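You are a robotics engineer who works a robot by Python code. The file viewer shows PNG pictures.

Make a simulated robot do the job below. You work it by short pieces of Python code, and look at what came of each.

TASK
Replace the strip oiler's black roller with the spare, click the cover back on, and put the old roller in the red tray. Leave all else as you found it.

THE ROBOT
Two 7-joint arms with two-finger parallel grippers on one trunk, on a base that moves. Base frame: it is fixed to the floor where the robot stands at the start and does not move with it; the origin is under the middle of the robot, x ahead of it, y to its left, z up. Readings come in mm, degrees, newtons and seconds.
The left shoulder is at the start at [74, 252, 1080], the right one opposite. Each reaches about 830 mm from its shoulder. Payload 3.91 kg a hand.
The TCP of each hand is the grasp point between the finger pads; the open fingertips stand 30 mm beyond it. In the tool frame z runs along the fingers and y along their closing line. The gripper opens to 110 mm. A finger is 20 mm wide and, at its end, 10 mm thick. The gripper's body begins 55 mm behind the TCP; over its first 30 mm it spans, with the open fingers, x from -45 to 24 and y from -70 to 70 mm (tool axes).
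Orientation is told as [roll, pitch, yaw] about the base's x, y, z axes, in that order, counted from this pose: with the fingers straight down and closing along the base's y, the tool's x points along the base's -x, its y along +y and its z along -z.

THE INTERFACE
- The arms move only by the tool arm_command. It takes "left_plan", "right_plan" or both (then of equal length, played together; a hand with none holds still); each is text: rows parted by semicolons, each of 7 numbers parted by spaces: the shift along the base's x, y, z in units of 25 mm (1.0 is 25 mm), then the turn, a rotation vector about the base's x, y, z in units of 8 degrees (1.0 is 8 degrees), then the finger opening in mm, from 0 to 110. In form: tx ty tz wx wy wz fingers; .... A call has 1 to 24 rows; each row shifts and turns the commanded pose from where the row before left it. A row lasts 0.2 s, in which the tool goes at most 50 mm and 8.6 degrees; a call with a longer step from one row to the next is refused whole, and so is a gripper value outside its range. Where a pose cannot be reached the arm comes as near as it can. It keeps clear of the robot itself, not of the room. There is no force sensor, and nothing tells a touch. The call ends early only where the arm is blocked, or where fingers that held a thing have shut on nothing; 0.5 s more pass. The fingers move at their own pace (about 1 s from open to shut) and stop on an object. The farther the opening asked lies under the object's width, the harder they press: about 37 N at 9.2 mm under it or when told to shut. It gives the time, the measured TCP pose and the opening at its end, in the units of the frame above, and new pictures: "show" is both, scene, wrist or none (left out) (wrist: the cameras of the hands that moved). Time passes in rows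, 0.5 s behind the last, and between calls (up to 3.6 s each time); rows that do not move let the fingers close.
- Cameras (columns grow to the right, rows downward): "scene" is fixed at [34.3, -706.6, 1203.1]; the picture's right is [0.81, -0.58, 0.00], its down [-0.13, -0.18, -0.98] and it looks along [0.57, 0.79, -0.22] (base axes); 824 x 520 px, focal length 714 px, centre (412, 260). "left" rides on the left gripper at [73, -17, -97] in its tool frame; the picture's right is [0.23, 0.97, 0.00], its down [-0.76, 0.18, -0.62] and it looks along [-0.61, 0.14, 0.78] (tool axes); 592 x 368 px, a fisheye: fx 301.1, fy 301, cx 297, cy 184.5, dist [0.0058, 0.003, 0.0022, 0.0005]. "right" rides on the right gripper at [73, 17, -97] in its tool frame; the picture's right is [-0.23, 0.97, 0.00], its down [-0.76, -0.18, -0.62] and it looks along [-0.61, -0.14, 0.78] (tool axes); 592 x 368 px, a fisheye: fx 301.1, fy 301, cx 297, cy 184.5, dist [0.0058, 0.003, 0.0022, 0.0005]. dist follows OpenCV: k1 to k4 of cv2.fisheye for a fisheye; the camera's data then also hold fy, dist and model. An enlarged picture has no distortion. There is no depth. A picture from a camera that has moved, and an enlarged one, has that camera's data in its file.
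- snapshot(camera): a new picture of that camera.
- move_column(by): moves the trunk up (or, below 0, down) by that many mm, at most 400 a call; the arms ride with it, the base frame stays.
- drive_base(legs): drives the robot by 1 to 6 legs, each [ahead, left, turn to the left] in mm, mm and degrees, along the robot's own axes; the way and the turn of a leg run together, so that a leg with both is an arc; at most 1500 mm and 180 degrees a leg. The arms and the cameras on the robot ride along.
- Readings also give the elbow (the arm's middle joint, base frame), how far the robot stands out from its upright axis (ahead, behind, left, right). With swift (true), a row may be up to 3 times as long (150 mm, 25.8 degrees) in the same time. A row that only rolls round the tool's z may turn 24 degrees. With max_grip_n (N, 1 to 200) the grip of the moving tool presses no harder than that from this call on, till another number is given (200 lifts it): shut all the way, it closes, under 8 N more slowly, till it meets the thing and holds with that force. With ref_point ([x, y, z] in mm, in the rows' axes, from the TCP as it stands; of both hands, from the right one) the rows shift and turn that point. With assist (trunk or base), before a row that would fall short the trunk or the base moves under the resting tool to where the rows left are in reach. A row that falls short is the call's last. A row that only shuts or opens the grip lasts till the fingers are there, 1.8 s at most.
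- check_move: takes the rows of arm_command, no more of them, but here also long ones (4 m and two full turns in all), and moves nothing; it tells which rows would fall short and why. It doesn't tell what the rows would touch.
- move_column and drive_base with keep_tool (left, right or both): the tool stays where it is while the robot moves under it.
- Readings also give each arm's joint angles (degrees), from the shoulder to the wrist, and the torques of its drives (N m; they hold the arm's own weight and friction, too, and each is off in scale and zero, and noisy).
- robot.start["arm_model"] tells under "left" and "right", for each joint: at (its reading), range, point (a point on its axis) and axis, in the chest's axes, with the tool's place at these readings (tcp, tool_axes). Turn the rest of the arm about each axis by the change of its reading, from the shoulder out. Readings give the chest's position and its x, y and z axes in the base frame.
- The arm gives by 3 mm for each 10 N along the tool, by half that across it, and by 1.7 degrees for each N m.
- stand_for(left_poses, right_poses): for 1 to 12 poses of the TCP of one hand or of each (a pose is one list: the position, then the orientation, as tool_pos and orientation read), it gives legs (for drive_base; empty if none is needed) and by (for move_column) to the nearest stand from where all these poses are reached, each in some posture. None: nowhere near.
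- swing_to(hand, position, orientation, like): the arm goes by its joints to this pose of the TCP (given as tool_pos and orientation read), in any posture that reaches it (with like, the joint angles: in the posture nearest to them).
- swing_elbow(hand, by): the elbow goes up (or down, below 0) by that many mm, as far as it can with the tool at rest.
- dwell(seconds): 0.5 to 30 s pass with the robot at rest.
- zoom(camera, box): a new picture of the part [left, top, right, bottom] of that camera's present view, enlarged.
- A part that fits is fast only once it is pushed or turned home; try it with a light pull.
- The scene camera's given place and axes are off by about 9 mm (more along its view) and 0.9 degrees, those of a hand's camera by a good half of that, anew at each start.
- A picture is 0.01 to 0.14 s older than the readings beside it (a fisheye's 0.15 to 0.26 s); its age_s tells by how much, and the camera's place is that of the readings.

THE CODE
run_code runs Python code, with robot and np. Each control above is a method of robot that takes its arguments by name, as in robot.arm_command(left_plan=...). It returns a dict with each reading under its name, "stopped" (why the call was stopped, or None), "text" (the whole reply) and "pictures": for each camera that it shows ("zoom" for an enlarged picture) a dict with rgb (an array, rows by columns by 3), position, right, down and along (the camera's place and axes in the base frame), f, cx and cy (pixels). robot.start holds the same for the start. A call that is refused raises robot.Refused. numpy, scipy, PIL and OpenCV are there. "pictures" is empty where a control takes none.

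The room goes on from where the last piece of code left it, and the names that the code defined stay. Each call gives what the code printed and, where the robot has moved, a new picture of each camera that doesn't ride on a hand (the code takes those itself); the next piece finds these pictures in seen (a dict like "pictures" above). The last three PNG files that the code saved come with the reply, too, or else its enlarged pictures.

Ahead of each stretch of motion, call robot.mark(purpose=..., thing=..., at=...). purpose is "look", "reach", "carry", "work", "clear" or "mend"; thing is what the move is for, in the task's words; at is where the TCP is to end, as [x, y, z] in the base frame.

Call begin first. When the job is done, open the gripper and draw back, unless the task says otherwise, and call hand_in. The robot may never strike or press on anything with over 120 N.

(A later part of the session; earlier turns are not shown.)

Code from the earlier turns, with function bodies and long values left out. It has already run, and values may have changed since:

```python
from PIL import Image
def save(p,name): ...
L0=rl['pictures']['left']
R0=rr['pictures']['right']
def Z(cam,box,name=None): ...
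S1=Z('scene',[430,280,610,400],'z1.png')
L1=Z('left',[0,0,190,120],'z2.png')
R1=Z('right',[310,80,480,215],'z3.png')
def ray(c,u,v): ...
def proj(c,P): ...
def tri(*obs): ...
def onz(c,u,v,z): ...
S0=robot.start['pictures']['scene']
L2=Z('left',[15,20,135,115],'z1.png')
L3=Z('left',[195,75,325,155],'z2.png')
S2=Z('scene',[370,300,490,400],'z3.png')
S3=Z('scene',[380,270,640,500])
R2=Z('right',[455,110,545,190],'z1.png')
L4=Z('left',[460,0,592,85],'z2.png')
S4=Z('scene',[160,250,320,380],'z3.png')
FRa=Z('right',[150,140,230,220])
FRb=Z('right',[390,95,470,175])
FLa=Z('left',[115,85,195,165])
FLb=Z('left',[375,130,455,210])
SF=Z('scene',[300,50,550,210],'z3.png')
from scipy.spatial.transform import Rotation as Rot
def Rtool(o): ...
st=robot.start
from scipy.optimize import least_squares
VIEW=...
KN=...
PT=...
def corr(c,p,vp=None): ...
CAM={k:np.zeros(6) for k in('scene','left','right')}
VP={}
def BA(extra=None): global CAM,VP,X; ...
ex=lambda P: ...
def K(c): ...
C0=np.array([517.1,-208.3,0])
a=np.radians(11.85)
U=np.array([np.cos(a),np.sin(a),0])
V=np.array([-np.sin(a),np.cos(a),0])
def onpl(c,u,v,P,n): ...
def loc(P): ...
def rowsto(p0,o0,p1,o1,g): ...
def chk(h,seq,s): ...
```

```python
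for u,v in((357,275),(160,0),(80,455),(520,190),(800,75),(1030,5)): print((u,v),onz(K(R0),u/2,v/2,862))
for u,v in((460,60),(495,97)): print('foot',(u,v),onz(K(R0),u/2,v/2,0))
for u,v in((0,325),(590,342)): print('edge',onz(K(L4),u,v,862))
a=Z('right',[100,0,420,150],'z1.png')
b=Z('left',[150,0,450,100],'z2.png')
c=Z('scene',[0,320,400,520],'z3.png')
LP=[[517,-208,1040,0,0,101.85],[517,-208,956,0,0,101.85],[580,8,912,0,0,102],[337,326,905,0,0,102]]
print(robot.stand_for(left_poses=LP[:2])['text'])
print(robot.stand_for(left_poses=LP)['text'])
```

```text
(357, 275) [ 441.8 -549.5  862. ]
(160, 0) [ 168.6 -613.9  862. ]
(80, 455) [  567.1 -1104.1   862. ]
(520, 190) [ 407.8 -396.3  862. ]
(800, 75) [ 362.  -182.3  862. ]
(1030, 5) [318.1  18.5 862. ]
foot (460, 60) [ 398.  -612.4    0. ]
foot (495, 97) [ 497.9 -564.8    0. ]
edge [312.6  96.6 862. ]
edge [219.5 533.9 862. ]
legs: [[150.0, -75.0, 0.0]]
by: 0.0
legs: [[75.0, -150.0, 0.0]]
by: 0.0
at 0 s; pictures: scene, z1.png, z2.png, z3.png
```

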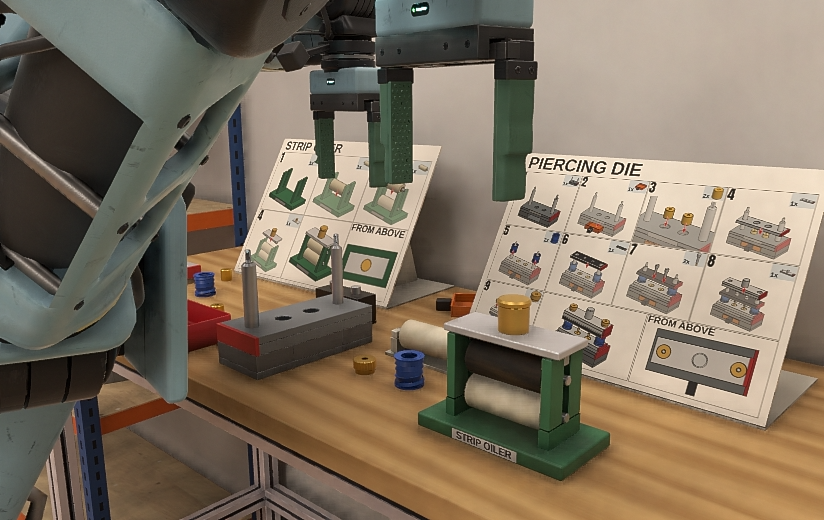

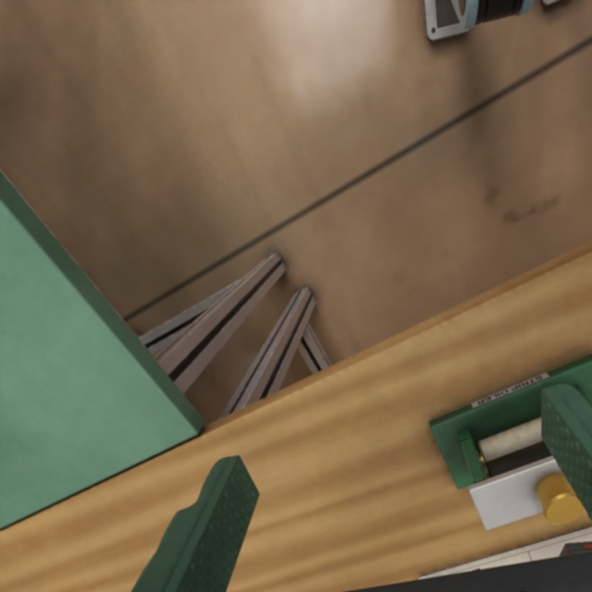

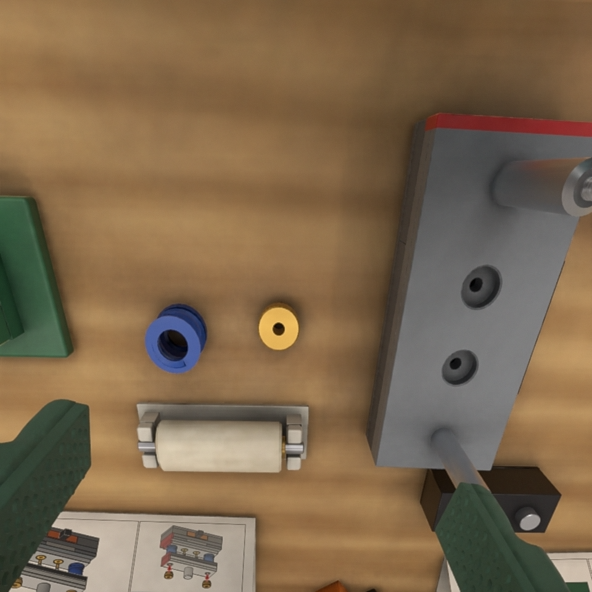

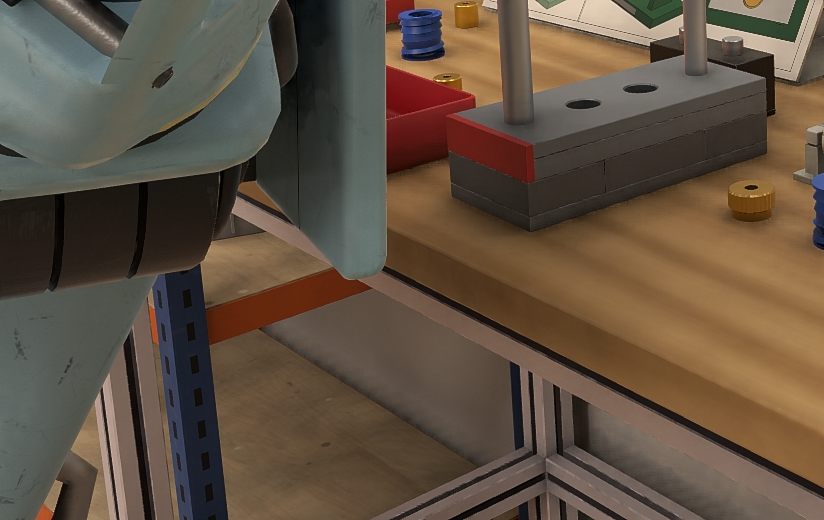

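```python
CMD={'left':[np.array([475.7,33.4,1138.3]),Rot.identity(),110.],'right':[np.array([338.9,-325.5,1173.4]),Rot.identity(),110.]}
LAST=st
def O(yaw,roll=0,pitch=0): return Rot.from_euler('xyz',[roll,pitch,yaw],degrees=True)
def mkrows(h,pts,rot=None,g=None,vmax=40,n=None,rs=(0,1),gs=(0,1),rnd=30):
    p0,R_0,g0=CMD[h];P=[p0]+[np.array(p,float) for p in pts];rot=R_0 if rot is None else rot;g=g0 if g is None else g
    Q=[P[0]]
    for i in range(1,len(P)-1):
        a,b,c=P[i-1],P[i],P[i+1];r=min(rnd,np.linalg.norm(a-b)/2,np.linalg.norm(c-b)/2)
        A=b+(a-b)/np.linalg.norm(a-b)*r;C=b+(c-b)/np.linalg.norm(c-b)*r
        Q+=[(1-t)**2*A+2*t*(1-t)*b+t*t*C for t in np.linspace(0,1,12)]
    Q=np.array(Q+[P[-1]]);s=np.r_[0,np.cumsum(np.linalg.norm(np.diff(Q,axis=0),axis=1)+1e-9)]
    w=(rot*R_0.inv()).as_rotvec(degrees=True)
    def prof(n):
        v=np.array([min(1,(i+.6)/2.6,(n-i-.4)/2.6) for i in range(n)]);return v/v.sum()
    if n is None:
        n=1
        while prof(n).max()*s[-1]>vmax or prof(n).max()*np.linalg.norm(w)>8.3: n+=1
    f=np.r_[0,np.cumsum(prof(n))];pp=np.array([np.interp(f*s[-1],s,Q[:,k]) for k in range(3)]).T
    fr=np.clip((f-rs[0])/(rs[1]-rs[0]),0,1);fg=np.clip((f-gs[0])/(gs[1]-gs[0]),0,1)
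    rows=[[*((pp[i+1]-pp[i])/25),*(w*(fr[i+1]-fr[i])/8),g0+(g-g0)*fg[i+1]] for i in range(n)]
    return rows,[P[-1],rot,g]
def txt(rows): return ';'.join(' '.join('%.4f'%x for x in r) for r in rows)
def rep(r,h):
    print(h,'t',r['time_s'],'stopped',r['stopped'],'pos',r[h+'_tool_pos'],'ori',r[h+'_orientation'],'grip',r[h+'_grip_width'],'| cmd',CMD[h][0].round(1));print('   q',r[h+'_joint angles'],'tau',r[h+'_joint torques'])
def go(h,pts,rot=None,g=None,kw={},**k):
    global LAST
    rows,new=mkrows(h,pts,rot,g,**k)
    c=robot.check_move(**{h+'_plan':txt(rows)})['text']
    if 'every row is in reach' not in c: print(c);raise Exception('not in reach')
    r=robot.arm_command(**{h+'_plan':txt(rows)},**kw);CMD[h]=new;LAST=r;rep(r,h);return r
def grip(h,g,**kw):
    global LAST
    r=robot.arm_command(**{h+'_plan':'0 0 0 0 0 0 %g'%g},**kw);CMD[h][2]=g;LAST=r;rep(r,h);return r
def ZV(cam,box,view,name=None):
    p=Z(cam,box,name) if box else robot.snapshot(camera=cam)['pictures'][cam]
    if not box and name: Image.fromarray(p['rgb']).resize((p['rgb'].shape[1]*2,p['rgb'].shape[0]*2),Image.LANCZOS).save(name)
    p['cam']=cam;p['view']=view
    if cam!='scene' and view and view not in VIEW: VIEW[view]=(np.array(LAST[cam+'_tool_pos']),Rtool(LAST[cam+'_orientation']))
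    return p
robot.mark(purpose='reach',thing='cover',at=[516.5,-209,1009])
r=go('right',[(510,-213,1090),(516.5,-209,1058)],O(11.85),64)
R3=ZV('right',None,'r1','z1.png')
```

```text
right t 2.3 stopped None pos [518.2, -209.2, 1058.9] ori [-0.2, -0.2, 11.9] grip 65.4 | cmd [ 516.5 -209.  1058. ]
   q [-20.6, 143.1, 64.9, 95.0, -60.5, 87.8, -141.2] tau [15.53, 2.98, 6.38, -3.32, -0.04, -0.05, -0.01]
at 2 s; pictures: scene, z1.png
```

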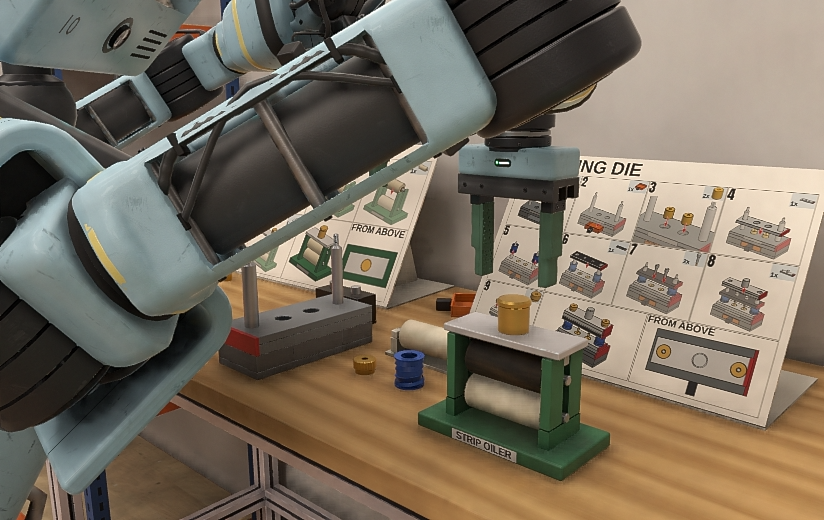

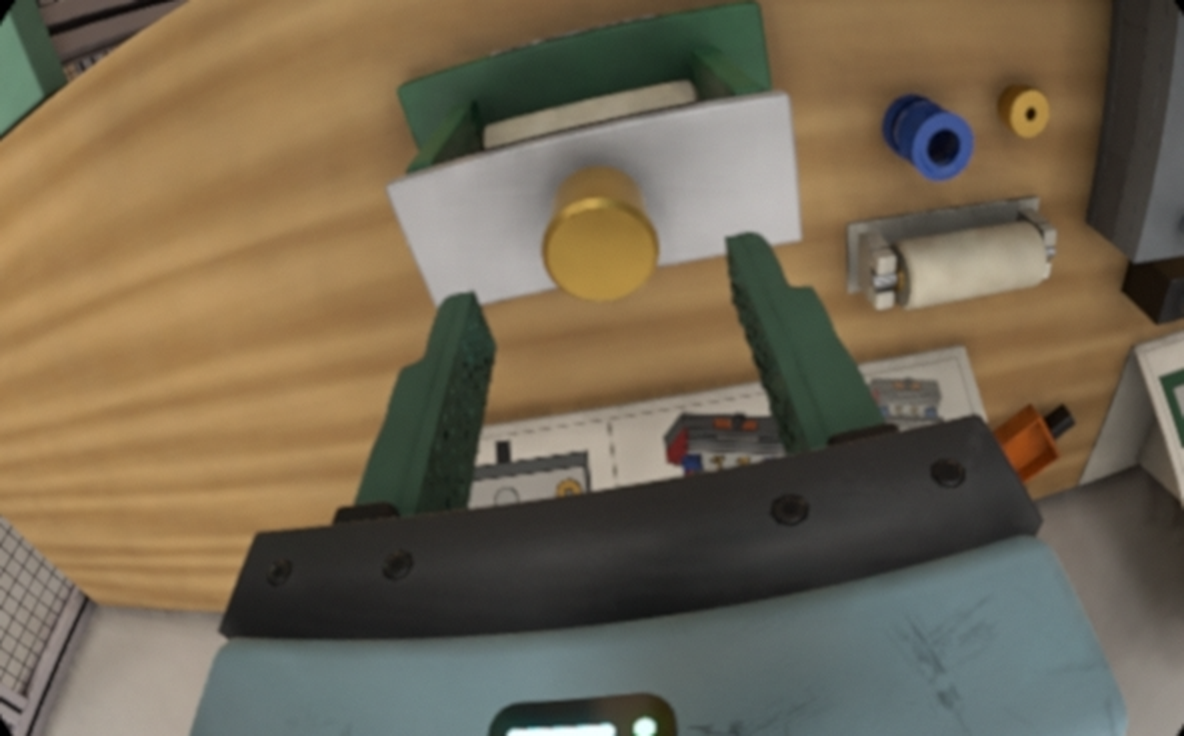

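```python
print(r['text'])
q=robot.snapshot(camera='right');print(q['text'],[k for k in q])
R4=ZV('right',[185,0,410,190],'r1');R5=ZV('right',[415,35,540,160],'r1')
Image.fromarray(np.hstack([R4['rgb'],R5['rgb']])).save('z1.png')
R6=ZV('right',[185,80,285,180],'r1');R7=ZV('right',[320,40,420,140],'r1')
Image.fromarray(np.hstack([R6['rgb'],R7['rgb']])).save('z2.png')
S5=ZV('scene',[430,240,610,370],'s','z3.png')
for c in(R3,R4,R7): print(c['position'],c['along'])
```

```text
time_s: 2.3
left_tool_pos: [475.7, 33.5, 1138.2]
left_orientation: [-0.1, -0.1, 0.2]
left_grip_width: 110.0
left_joint angles: [148.7, 14.5, -84.2, 82.8, -64.4, 105.0, -106.8]
left_joint torques: [17.6, 1.12, 8.82, -2.71, -0.27, -0.13, -0.11]
left_elbow: [364.8, 304.9, 1233.8]
right_tool_pos: [518.2, -209.2, 1058.9]
right_orientation: [-0.2, -0.2, 11.9]
right_grip_width: 65.4
right_joint angles: [-20.6, 143.1, 64.9, 95.0, -60.5, 87.8, -141.2]
right_joint torques: [15.53, 2.98, 6.38, -3.32, -0.04, -0.05, -0.01]
right_elbow: [302.4, -430.5, 1247.7]
right joints allow a turn about the tool's z of: [310.0, -30.0]
trunk travel left (down, up): [-344.0, 171.0]
robot x, y, heading: [1.1, 1.0, 0.0]
stands out: [571.0, 307.0, 373.0, 508.0]
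chest position: [56.9, 0.7, 1091.5]
chest axes: [[0.8562, 0.0, -0.5166], [0.0, 1.0, -0.0001], [0.5166, 0.0001, 0.8562]]
taken ['stopped', 'text', 'taken', 'pictures']
[ 444.3 -205.9 1154.8] [ 0.6245 -0.0149 -0.7809]
[ 444.3 -205.9 1154.8] [ 0.6245 -0.0149 -0.7809]
[ 444.3 -205.9 1154.8] [ 0.6245 -0.0149 -0.7809]
at 2 s; pictures: z1.png, z2.png, z3.png
```

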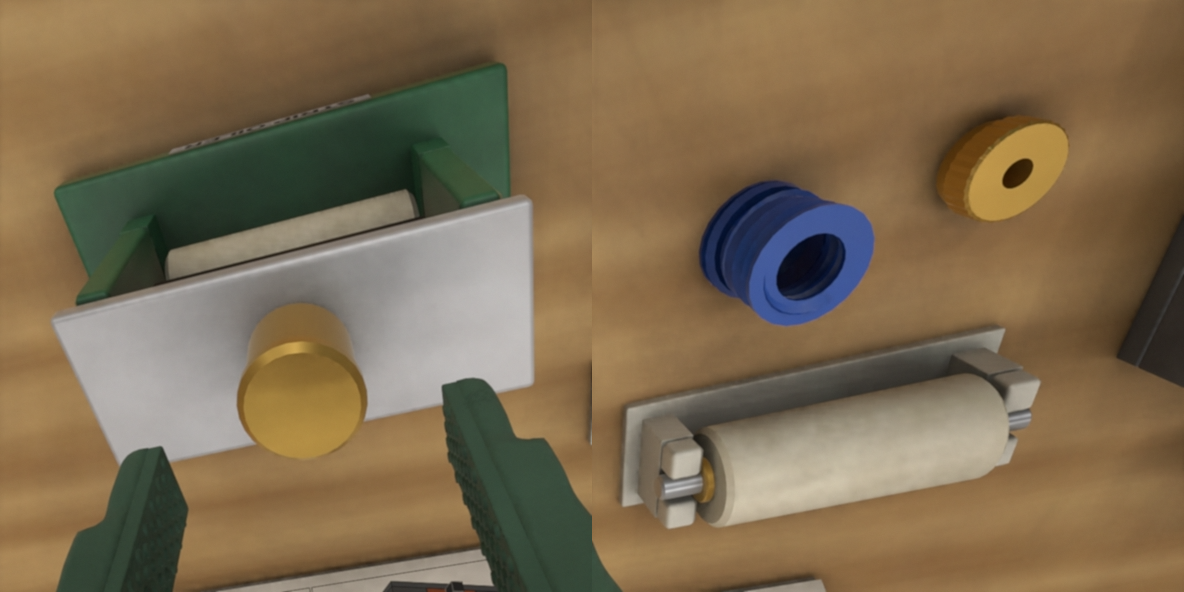

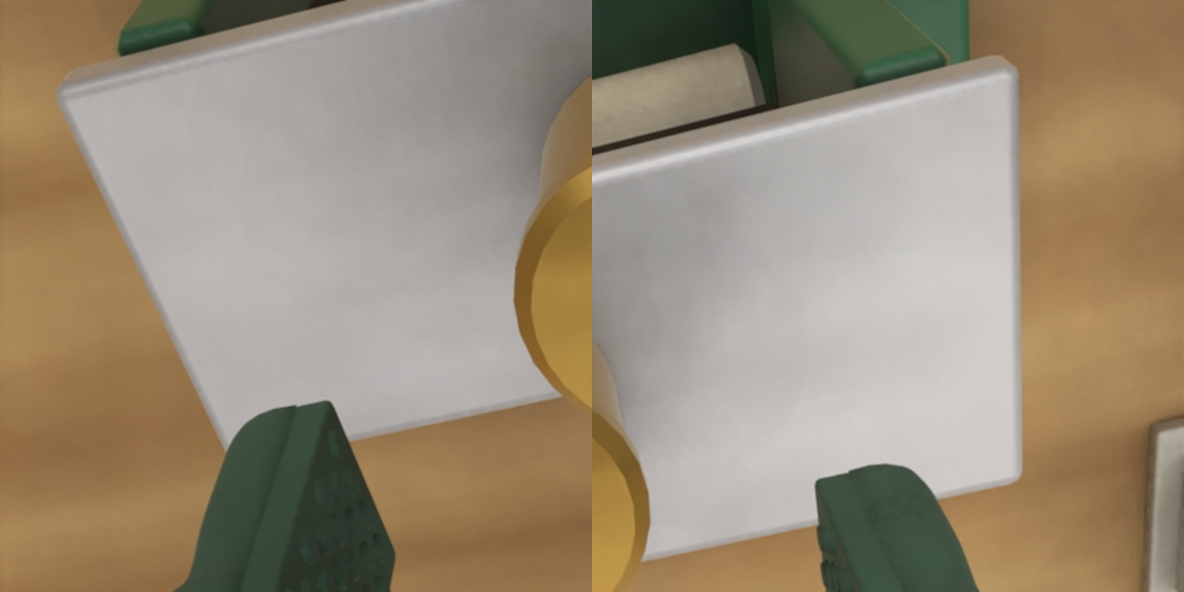

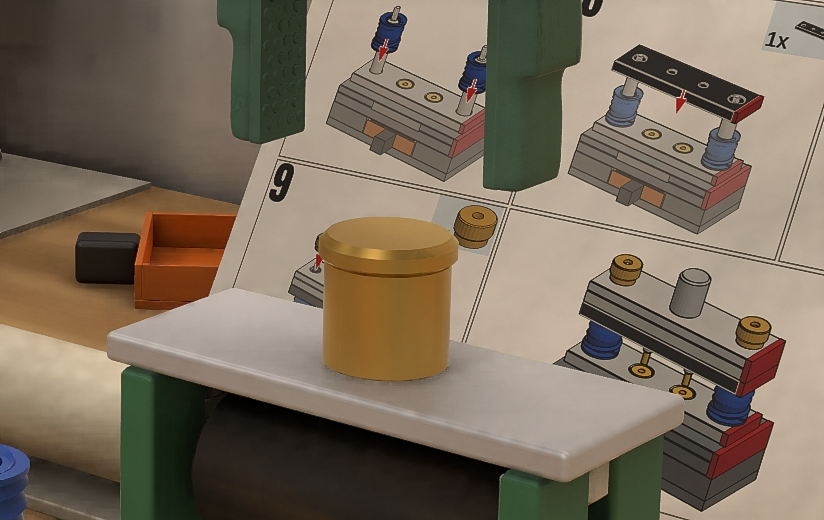

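```python
KN+=[(R6,331,401,'r1',(10,-32.6,30)),(R6,396,555,'r1',(-10,-32.6,30)),(R7,223,481,'r1',(10,32.6,30)),
(S5,260,144,'r1',(10,32.6,30)),(S5,305,132,'r1',(-10,32.6,30)),(S5,483,188,'r1',(10,-32.6,30))]
PT['cNR'].append((R6,60,97));PT['cNL'].append((R7,424,72));PT['cFL'].append((R7,429,481));PT['knob'].append((R4,302,405))
PT['bNR'].append((R4,54,192));PT['bNL'].append((R4,507,67))
PT['nut'].append((R5,425.5,173.5));PT['blue'].append((R5,219,266.5));PT['crNL'].append((R5,413,329));PT['crNR'].append((R5,32,407));PT['axL'].append((R5,438,416))
PT['axR']=[(L3,62,338),(R5,70,490)]
PT['bNL'][0]=(S3,204,322)
BA(ex)
print((X['cNR']+X['cNL']+X['cFL']+X['cFR'])/4)
for a_,b_ in(('cNR','cNL'),('cFR','cFL'),('bNR','bNL'),('crNR','crNL'),('axR','axL')):
    d=X[b_]-X[a_];print(a_,np.linalg.norm(d).round(1),np.degrees(np.arctan2(-d[0],d[1])).round(2))
```

```text
scene [-2.17 -0.74 -8.58 -0.1   0.1   0.33]
left [ 1.71  1.5   3.85 -0.05  0.28  0.35]
right [ -5.2   -2.42 -12.61  -0.51   0.48   0.56]
l0 [ 0.16 -0.31 -0.16  0.02  0.01  0.02]
r0 [ 0.11  0.38  0.06  0.   -0.05  0.13]
r1 [-0.28 -0.04  0.09  0.03  0.02 -0.02]
[1.0, 1.1, 0.2, 0.6, 0.5, 0.4, 0.5, 0.4, 0.9, 0.5, 0.7, 0.7, 0.3, 0.5, 1.0, 0.3, 1.4, 0.4, 0.8, 0.8]
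cNR [ 506.1 -282.1  974.3] [0.2, 0.2, 1.1, 0.3]
cNL [ 477.3 -146.7  974.3] [0.5, 0.8, 0.5]
cFL [ 530.8 -135.4  974.3] [0.6, 0.5, 0.3]
cFR [ 560.1 -271.   974.5] [0.1, 0.5, 0.2]
knob [ 517.1 -209.6 1009.2] [0.5, 0.4, 0.4, 0.5]
bNR [ 491.3 -305.7  873. ] [0.6, 0.9, 2.7, 0.6]
bNL [ 455.  -131.   873.1] [0.5, 2.0, 1.3, 0.2]
bFR [ 584.  -285.8  873.3] [0.4, 0.3]
nut [491.   34.4 878. ] [0.3, 0.3, 0.3, 0.2]
blue [512.7 -34.4 897.7] [0.2, 0.5, 0.2, 0.3]
crNL [547.1  71.6 864.6] [0.4, 0.3, 0.2, 0.2]
crNR [576.  -64.8 863.9] [0.2, 0.6, 0.9]
axL [569.   71.9 894.2] [0.1, 0.2, 0.2]
axR [596.8 -55.5 893.4] [0.0, 0.0]
[ 518.55617137 -208.81769358  974.34659615]
cNR 138.4 12.01
cFR 138.8 12.19
bNR 178.4 11.71
crNR 139.4 12.0
axR 130.4 12.32
at 2 s; pictures: none, as the robot has not moved
```

```python
robot.mark(purpose='reach',thing='cover',at=[518,-209.3,1008])
r=go('right',[(517.0,-209.2,1007.5)],O(12),52,vmax=18)
print({k:v for k,v in r.items() if 'chest' in k})
R8=ZV('right',[215,70,385,240],'r2','z1.png')
S6=ZV('scene',[430,260,610,390],'s','z2.png')
```

```text
right t 3.8 stopped None pos [517.9, -210.3, 1007.9] ori [0.1, 0.3, 11.9] grip 52.1 | cmd [ 517.  -209.2 1007.5]
   q [-24.0, 142.1, 62.0, 98.8, -63.7, 81.9, -139.7] tau [15.3, 2.29, 6.84, -3.33, 0.01, 0.02, -0.07]
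{'chest position': [56.9, 0.6, 1091.5], 'chest axes': [[0.8562, 0.0, -0.5166], [0.0, 1.0, 0.0], [0.5166, 0.0, 0.8562]]}
at 4 s; pictures: scene, z1.png, z2.png
```

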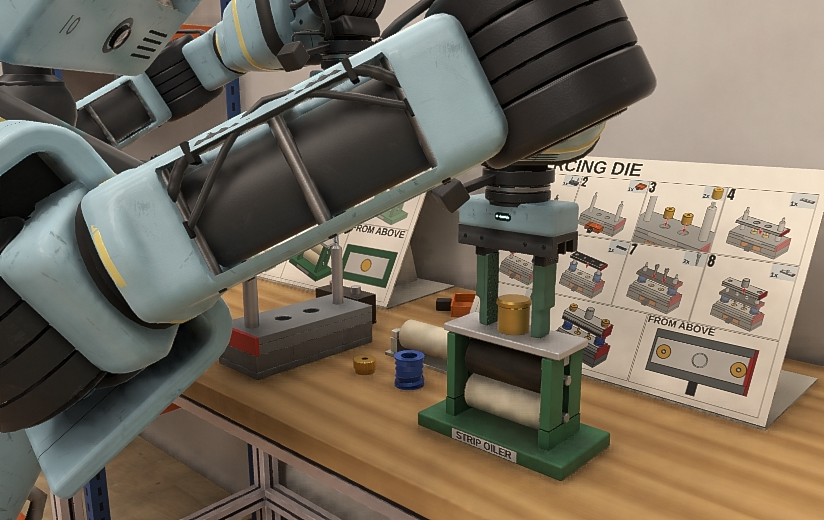

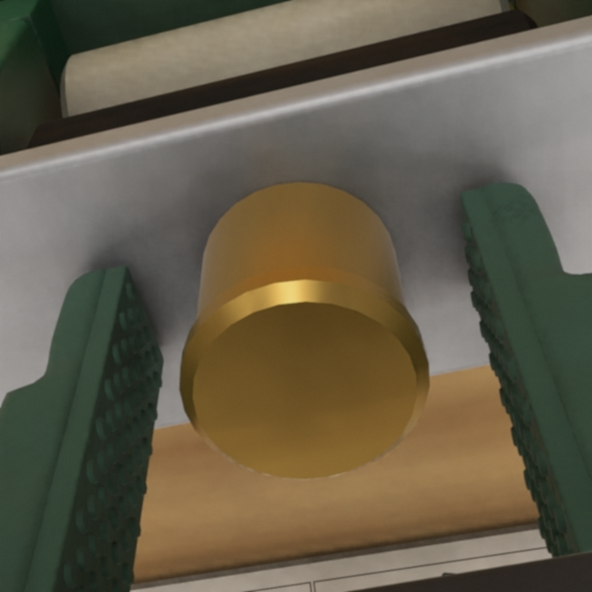

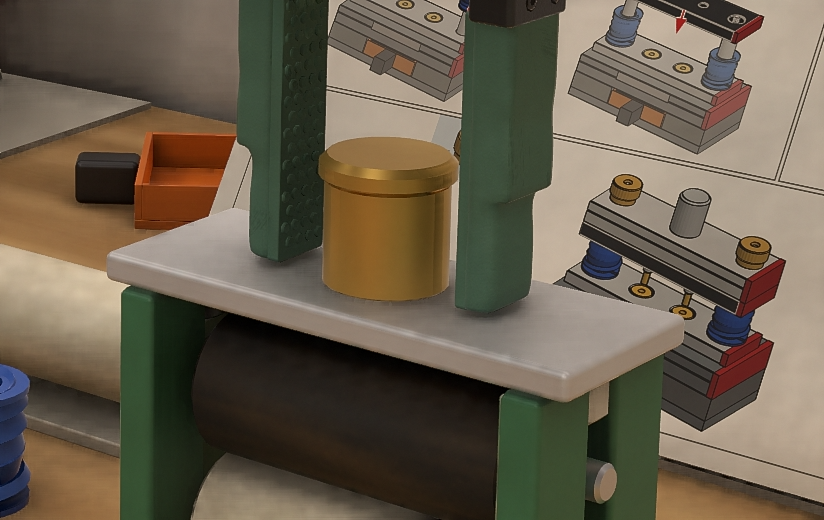

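```python
k=onz(K(R8),306,389,1009.2);f1=onz(K(R8),126,266,977.9);f2=onz(K(R8),462,192,977.9)
print(k,f1,f2,np.linalg.norm(f1-f2),(f1+f2)/2+U*10, loc(k)-loc((f1+f2)/2+U*10))
print('scene',onz(K(S6),279,262,977.9),onz(K(S6),456,306,977.9), tri((K(S6),279,262),(K(R8),462,192)),tri((K(S6),456,306),(K(R8),126,266)),tri((K(S6),388,154),(K(R8),306,389)))
REF_S0=ZV('scene',[400,280,630,490],'s');REF_Sa=ZV('scene',[520,320,620,430],'s');REF_Sb=ZV('scene',[420,300,500,380],'s')
REF_R0=ZV('right',[130,0,450,220],'r2','z1.png')
```

```text
[ 513.3 -211.4 1009.2] [ 512.1 -239.1  977.9] [ 500.8 -186.8  977.9] 53.50682199495685 [ 516.2368856  -210.89649803  977.9       ] [-3.   0.1 31.3]
scene [ 501.9 -187.1  977.9] [ 513.2 -239.2  977.9] (array([ 501.2, -187.1,  977.9]), [0.5, 0.5]) (array([ 512.6, -239.3,  977.8]), [0.4, 0.4]) (array([ 514.1, -211.9, 1009.7]), [1.1, 1.1])
at 4 s; pictures: z1.png
```

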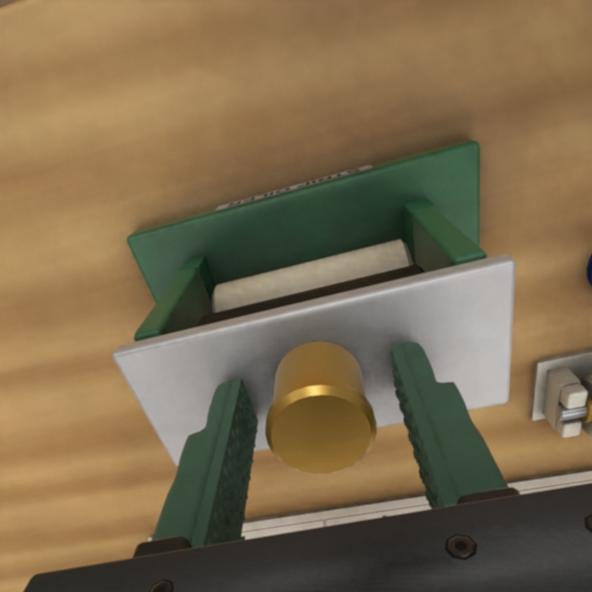

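```python
KN+=[(R8,126,266,'r2',(10,-26.05,30)),(R8,462,192,'r2',(10,26.05,30)),(R8,163,356,'r2',(-10,-26.05,30)),(S6,279,262,'r2',(10,26.05,30)),(S6,456,306,'r2',(10,-26.05,30))]
KN=[(c,u,v,vw,(t[0],t[1]+np.sign(t[1])*.6,t[2])) for c,u,v,vw,t in KN]
for n,u,v in(('cNR',115,355),('cNL',514,262),('cFL',508,402),('bNR',127,240),('bNL',479,144)): PT[n].append((REF_R0,u,v))
PT['knob'].append((R8,306,389));PT['knob'].append((S6,388,154))
PT['bNR']=[o for o in PT['bNR'] if o[0] is not R1];PT['bNL']=[o for o in PT['bNL'] if o[0] is not L1]
BA(ex)
print((X['cNR']+X['cNL']+X['cFL']+X['cFR'])/4)
print(R8['position'],R8['along'],VIEW['r2'][0]+VIEW['r2'][1]@np.array([73,17,-97]))
```

```text
scene [-0.95 -1.46 -6.73 -0.16 -0.02  0.4 ]
left [1.86 2.18 2.65 0.16 0.22 0.42]
right [ -4.6   -0.76 -14.18  -0.17   0.32   0.58]
l0 [ 0.05 -0.25 -0.3   0.02  0.02 -0.01]
r0 [ 0.11  0.1   0.09  0.01 -0.    0.08]
r1 [-1.07 -0.49 -0.04 -0.06 -0.02 -0.03]
r2 [ 0.47  1.    0.23  0.09  0.   -0.03]
[1.1, 1.1, 0.5, 0.4, 0.4, 0.4, 0.5, 0.3, 0.5, 0.3, 0.4, 0.4, 0.2, 0.5, 1.5, 0.9, 1.6, 0.5, 0.6, 0.2, 1.1, 1.1, 2.2, 0.9, 0.7]
cNR [ 504.4 -282.7  974.9] [0.3, 0.4, 1.0, 0.6, 0.7]
cNL [ 476.  -147.5  974.8] [0.6, 1.0, 0.3, 1.0]
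cFL [ 529.4 -136.1  974.8] [0.6, 0.6, 0.3, 0.9]
cFR [ 558.3 -271.6  975.1] [0.2, 0.6, 0.2]
knob [ 515.8 -210.2 1009.6] [0.4, 0.4, 0.4, 0.6, 0.9, 0.3]
bNR [ 489.4 -306.2  874.7] [0.9, 0.2, 0.2, 0.1]
bNL [ 453.4 -132.4  874.9] [0.3, 0.5, 0.6, 0.7]
bFR [ 580.6 -286.8  875. ] [0.4, 0.2]
nut [489.6  34.  878.5] [0.1, 0.1, 0.3, 0.1]
blue [511.2 -34.9 898.3] [0.2, 0.3, 0.2, 0.3]
crNL [545.6  71.  864.9] [0.3, 0.4, 0.1, 0.1]
crNR [574.5 -65.4 863.8] [0.2, 0.5, 0.7]
axL [568.   71.5 893.9] [0.0, 0.1, 0.2]
axR [595.5 -56.1 893.4] [0.1, 0.1]
[ 517.01624676 -209.47239471  974.89999678]
[ 442.8 -208.5 1103.3] [ 0.6199 -0.0144 -0.7845] [ 443.49639187 -208.77896966 1105.31041815]
at 4 s; pictures: none, as the robot has not moved
```

```python
robot.mark(purpose='work',thing='cover',at=[517,-209.2,1018])
r=grip('right',0)
G_R0=ZV('right',[130,0,450,220],'r3');G_S0=ZV('scene',[400,280,630,490],'s');print(G_R0['position'])
GRASP=dict(r)
r=go('right',[(517.0,-209.2,1017.5)],n=5)
G_R1=ZV('right',[130,0,450,220],'r4');G_S1=ZV('scene',[400,280,630,490],'s','z2.png');print(G_R1['position'])
Image.fromarray(np.hstack([G_R0['rgb'],G_R1['rgb']])).save('z1.png')
save(G_S0,'z3.png')
```

```text
right t 4.6 stopped None pos [518.9, -210.5, 1006.9] ori [0.1, 0.2, 11.9] grip 34.3 | cmd [ 517.  -209.2 1007.5]
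   q [-23.9, 142.1, 62.0, 98.8, -63.7, 81.9, -139.7] tau [15.28, 2.71, 7.17, -3.35, 0.12, 0.01, -0.13]
[ 442.7 -208.6 1103.8]
right t 6.0 stopped None pos [516.2, -210.2, 1016.9] ori [0.1, 0.1, 11.9] grip 34.3 | cmd [ 517.  -209.2 1017.5]
   q [-23.0, 142.1, 62.3, 98.7, -63.0, 82.7, -139.8] tau [16.34, 3.24, 7.48, -3.38, 0.27, 0.25, -0.07]
[ 444.  -209.  1112.6]
at 6 s; pictures: scene, z2.png, z1.png, z3.png
```

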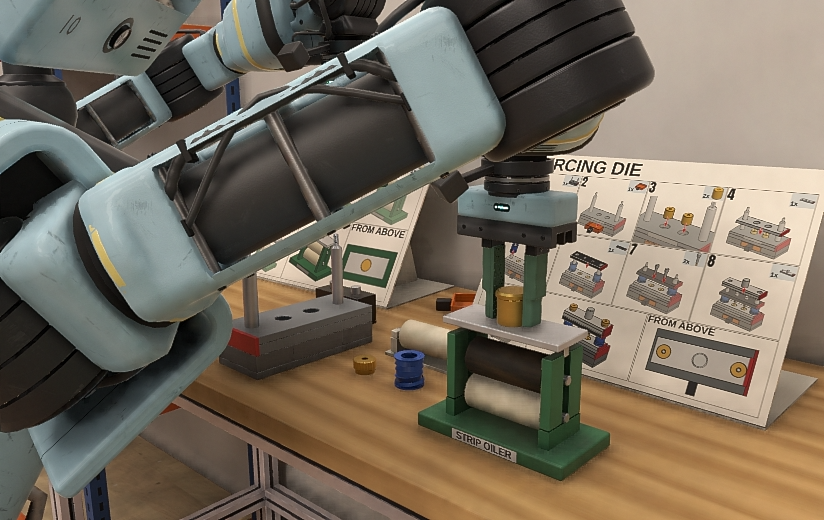

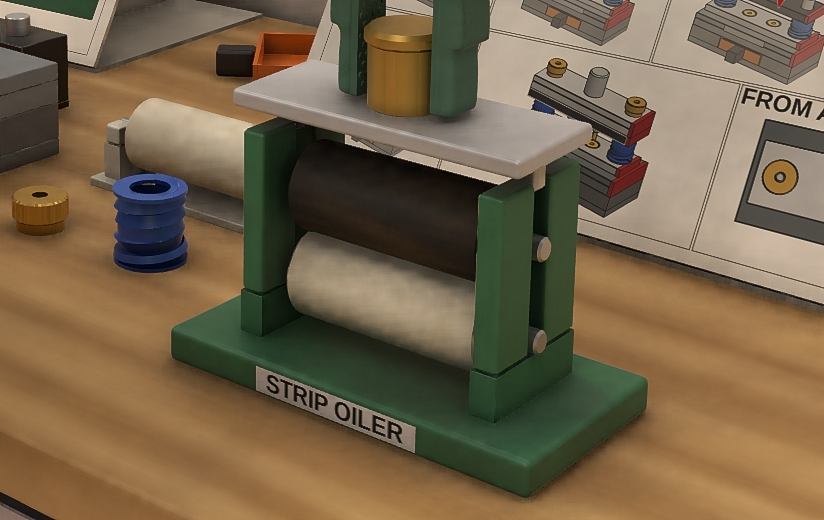

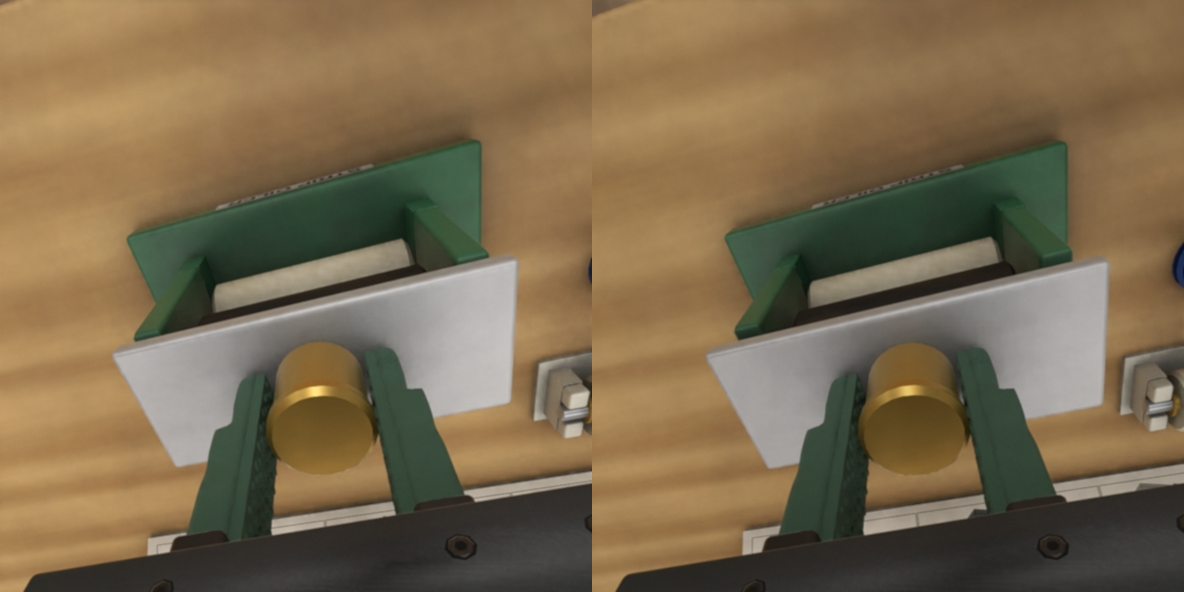

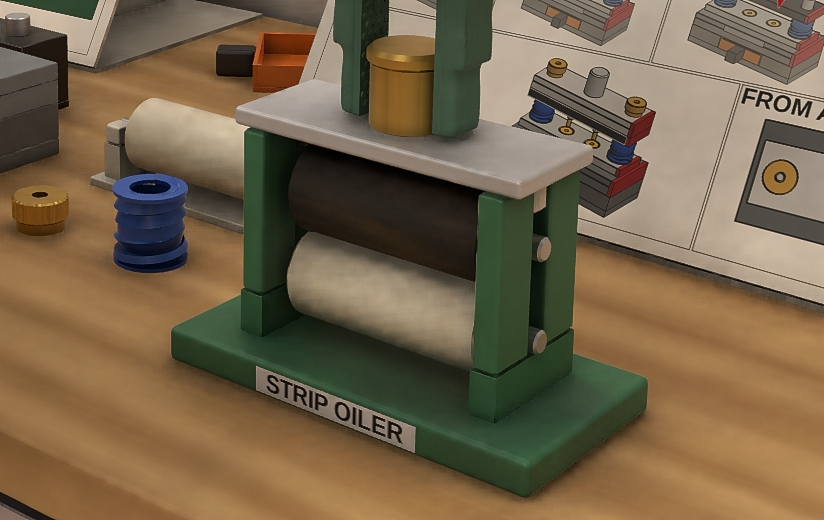

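```python
UP_Sa=ZV('scene',[520,320,620,430],'s');UP_Sb=ZV('scene',[420,300,500,380],'s')
UP_Ra=ZV('right',[140,60,260,180],'r4');UP_Rb=ZV('right',[330,0,450,120],'r4')
robot.mark(purpose='carry',thing='cover',at=[500,-330,1060])
r=go('right',[(517.0,-209.2,1052),(500,-330,1060)],vmax=30,rnd=20)
A_R=ZV('right',[130,0,450,220],'r5','z1.png')
OPEN_S=ZV('scene',[430,310,610,430],'s','z2.png')
print(robot.stand_for(left_poses=LP+[[420,-50,900,0,0,102]])['text'])
```

```text
right t 7.1 stopped stopped in row 4 (right hand): the held thing left the tool; the commanded pose is now the measured one pos [512.3, -246.9, 1055.6] ori [0.4, 0.1, 11.9] grip 0.2 | cmd [ 500. -330. 1060.]
   q [-19.7, 137.6, 63.9, 96.9, -61.8, 89.1, -144.3] tau [14.7, 3.71, 6.87, -3.49, -0.04, 0.1, -0.09]
legs: [[75.0, -150.0, 0.0]]
by: 0.0
at 7 s; pictures: scene, z1.png, z2.png
```

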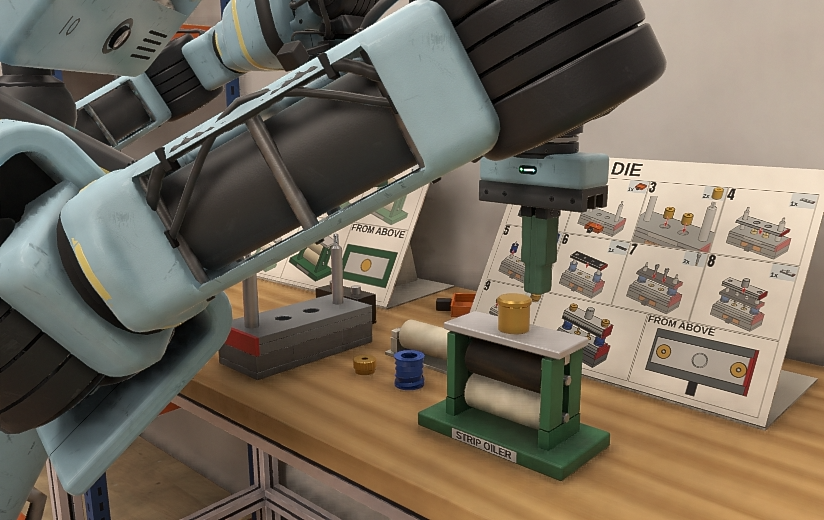

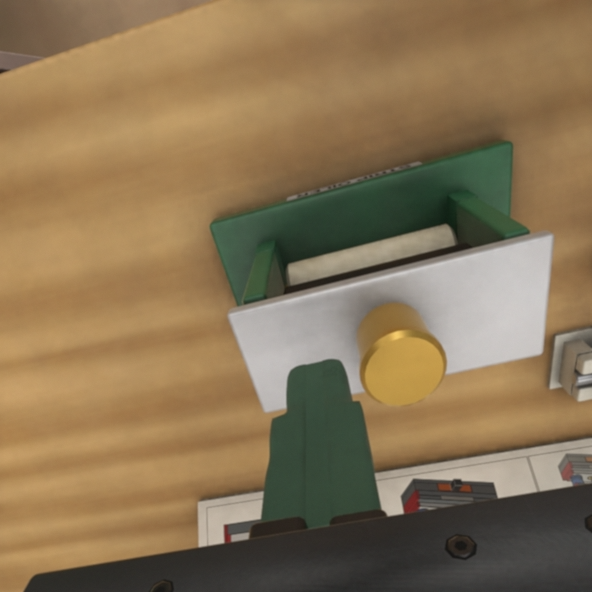

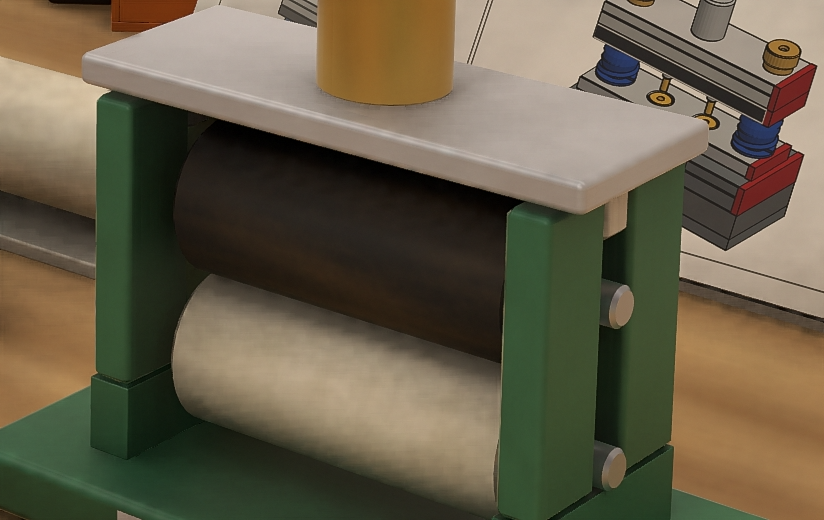

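```python
print(r['text'])
N_Sa=ZV('scene',[520,320,620,430],'s')
Image.fromarray(np.hstack([x['rgb'][:,150:620] for x in(REF_Sa,UP_Sa,N_Sa)])).save('z1.png')
Image.fromarray(np.hstack([UP_Ra['rgb'],UP_Rb['rgb']])).save('z2.png')
N_Sb=ZV('scene',[420,300,500,380],'s')
Image.fromarray(np.hstack([x['rgb'][:,250:720] for x in(REF_Sb,UP_Sb,N_Sb)])).save('z3.png')
sv=CMD['right'];CMD['right']=[np.array([517.0,-209.2,1017.5]),O(12),0]
print(txt(mkrows('right',[(517.0,-209.2,1052),(500,-330,1060)],vmax=30,rnd=20)[0]).replace(';','\n'));print(sv)
CMD['right']=[np.array(r['right_tool_pos']),Rot.from_euler('xyz',r['right_orientation'],degrees=True),0]
print(A_R['position'])
```

```text
time_s: 7.1
left_tool_pos: [475.5, 32.5, 1139.5]
left_orientation: [-0.1, -0.2, 0.2]
left_grip_width: 110.0
left_joint angles: [148.8, 14.4, -84.2, 82.7, -64.3, 105.0, -106.9]
left_joint torques: [16.77, 0.93, 8.41, -2.12, -0.39, -0.23, -0.01]
left_elbow: [364.8, 304.9, 1233.8]
right_tool_pos: [512.3, -246.9, 1055.6]
right_orientation: [0.4, 0.1, 11.9]
right_grip_width: 0.2
right_joint angles: [-19.7, 137.6, 63.9, 96.9, -61.8, 89.1, -144.3]
right_joint torques: [14.7, 3.71, 6.87, -3.49, -0.04, 0.1, -0.09]
right_elbow: [285.8, -454.5, 1239.2]
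right joints allow a turn about the tool's z of: [320.0, -30.0]
trunk travel left (down, up): [-344.0, 171.0]
robot x, y, heading: [1.1, 0.9, 0.0]
stands out: [566.0, 308.0, 372.0, 536.0]
chest position: [57.2, 0.1, 1089.8]
chest axes: [[0.856, 0.0002, -0.5169], [0.0, 1.0, 0.0005], [0.5169, -0.0004, 0.856]]
stopped in row 4 (right hand): the held thing left the tool; the commanded pose is now the measured one
0.0000 0.0000 0.2444 0.0000 0.0000 0.0000 0.0000
-0.0026 -0.0187 0.6506 0.0000 0.0000 0.0000 0.0000
-0.1109 -0.7883 0.5385 0.0000 0.0000 0.0000 0.0000
-0.1473 -1.0465 0.0693 0.0000 0.0000 0.0000 0.0000
-0.1473 -1.0465 0.0693 0.0000 0.0000 0.0000 0.0000
-0.1473 -1.0465 0.0693 0.0000 0.0000 0.0000 0.0000
-0.0906 -0.6440 0.0426 0.0000 0.0000 0.0000 0.0000
-0.0340 -0.2415 0.0160 0.0000 0.0000 0.0000 0.0000
[array([ 500., -330., 1060.]), Rotation.from_matrix(array([[ 0.9781476 , -0.20791169,  0.        ],
                            [ 0.20791169,  0.9781476 ,  0.        ],
                            [ 0.        ,  0.        ,  1.        ]])), 0]
[ 438.6 -246.1 1152.5]
at 7 s; pictures: z1.png, z2.png, z3.png
```

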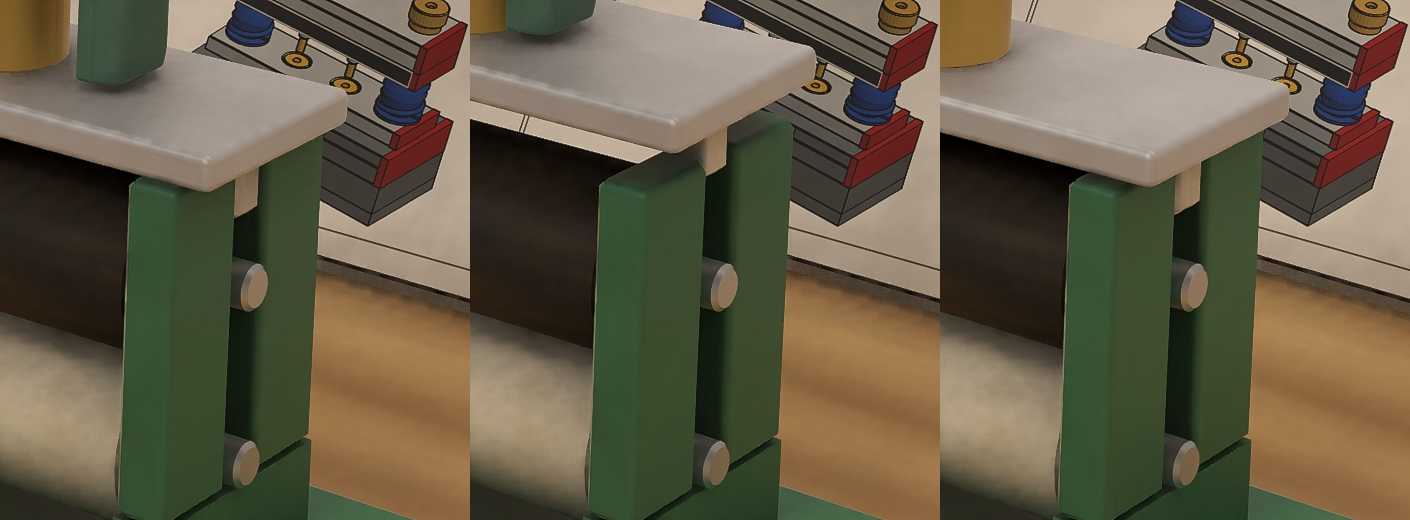

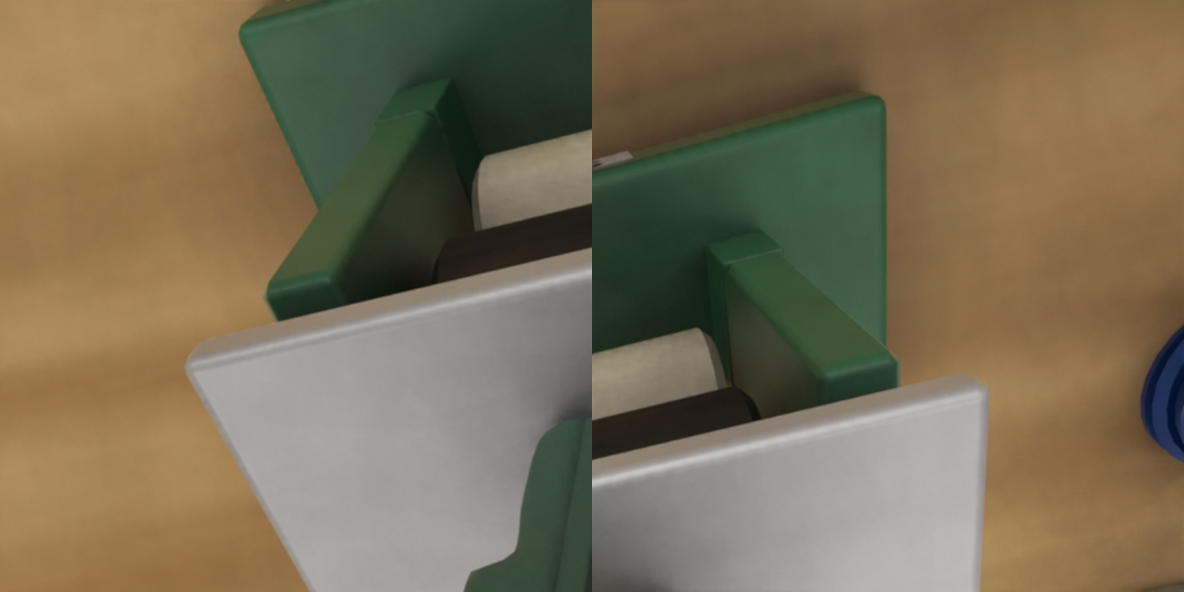

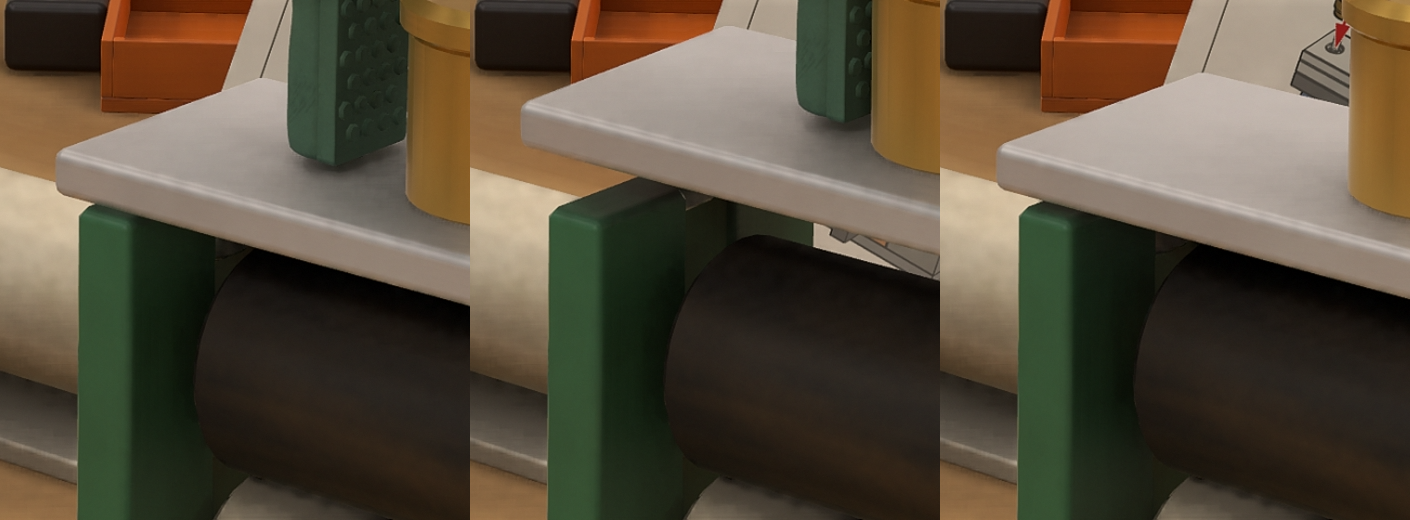

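```python
CMD['right']=[np.array([512.9,-246.9,1055.5]),O(11.95,0.25,0.05),0]
robot.mark(purpose='mend',thing='cover',at=[517,-209.8,1008])
rows,new=mkrows('right',[(516.8,-209.8,1054),(516.8,-209.8,1008)],O(12),56,vmax=13,gs=(0,.02),rnd=14)
r=robot.arm_command(right_plan=txt(rows));CMD['right']=new;LAST=r;rep(r,'right')
H_R0=ZV('right',[130,0,450,220],'r6');print(H_R0['position'])
Image.fromarray(np.hstack([REF_R0['rgb'],H_R0['rgb']])).save('z1.png')
S7=ZV('scene',[430,260,610,390],'s','z2.png')
```

```text
right t 9.4 stopped None pos [517.1, -208.2, 1009.1] ori [0.1, 0.3, 12.0] grip 55.5 | cmd [ 516.8 -209.8 1008. ]
   q [-23.7, 142.2, 61.9, 98.9, -63.5, 81.9, -139.6] tau [15.38, 1.92, 6.42, -3.37, -0.04, 0.02, -0.1]
[ 444.  -207.2 1103.6]
at 9 s; pictures: scene, z1.png, z2.png
```

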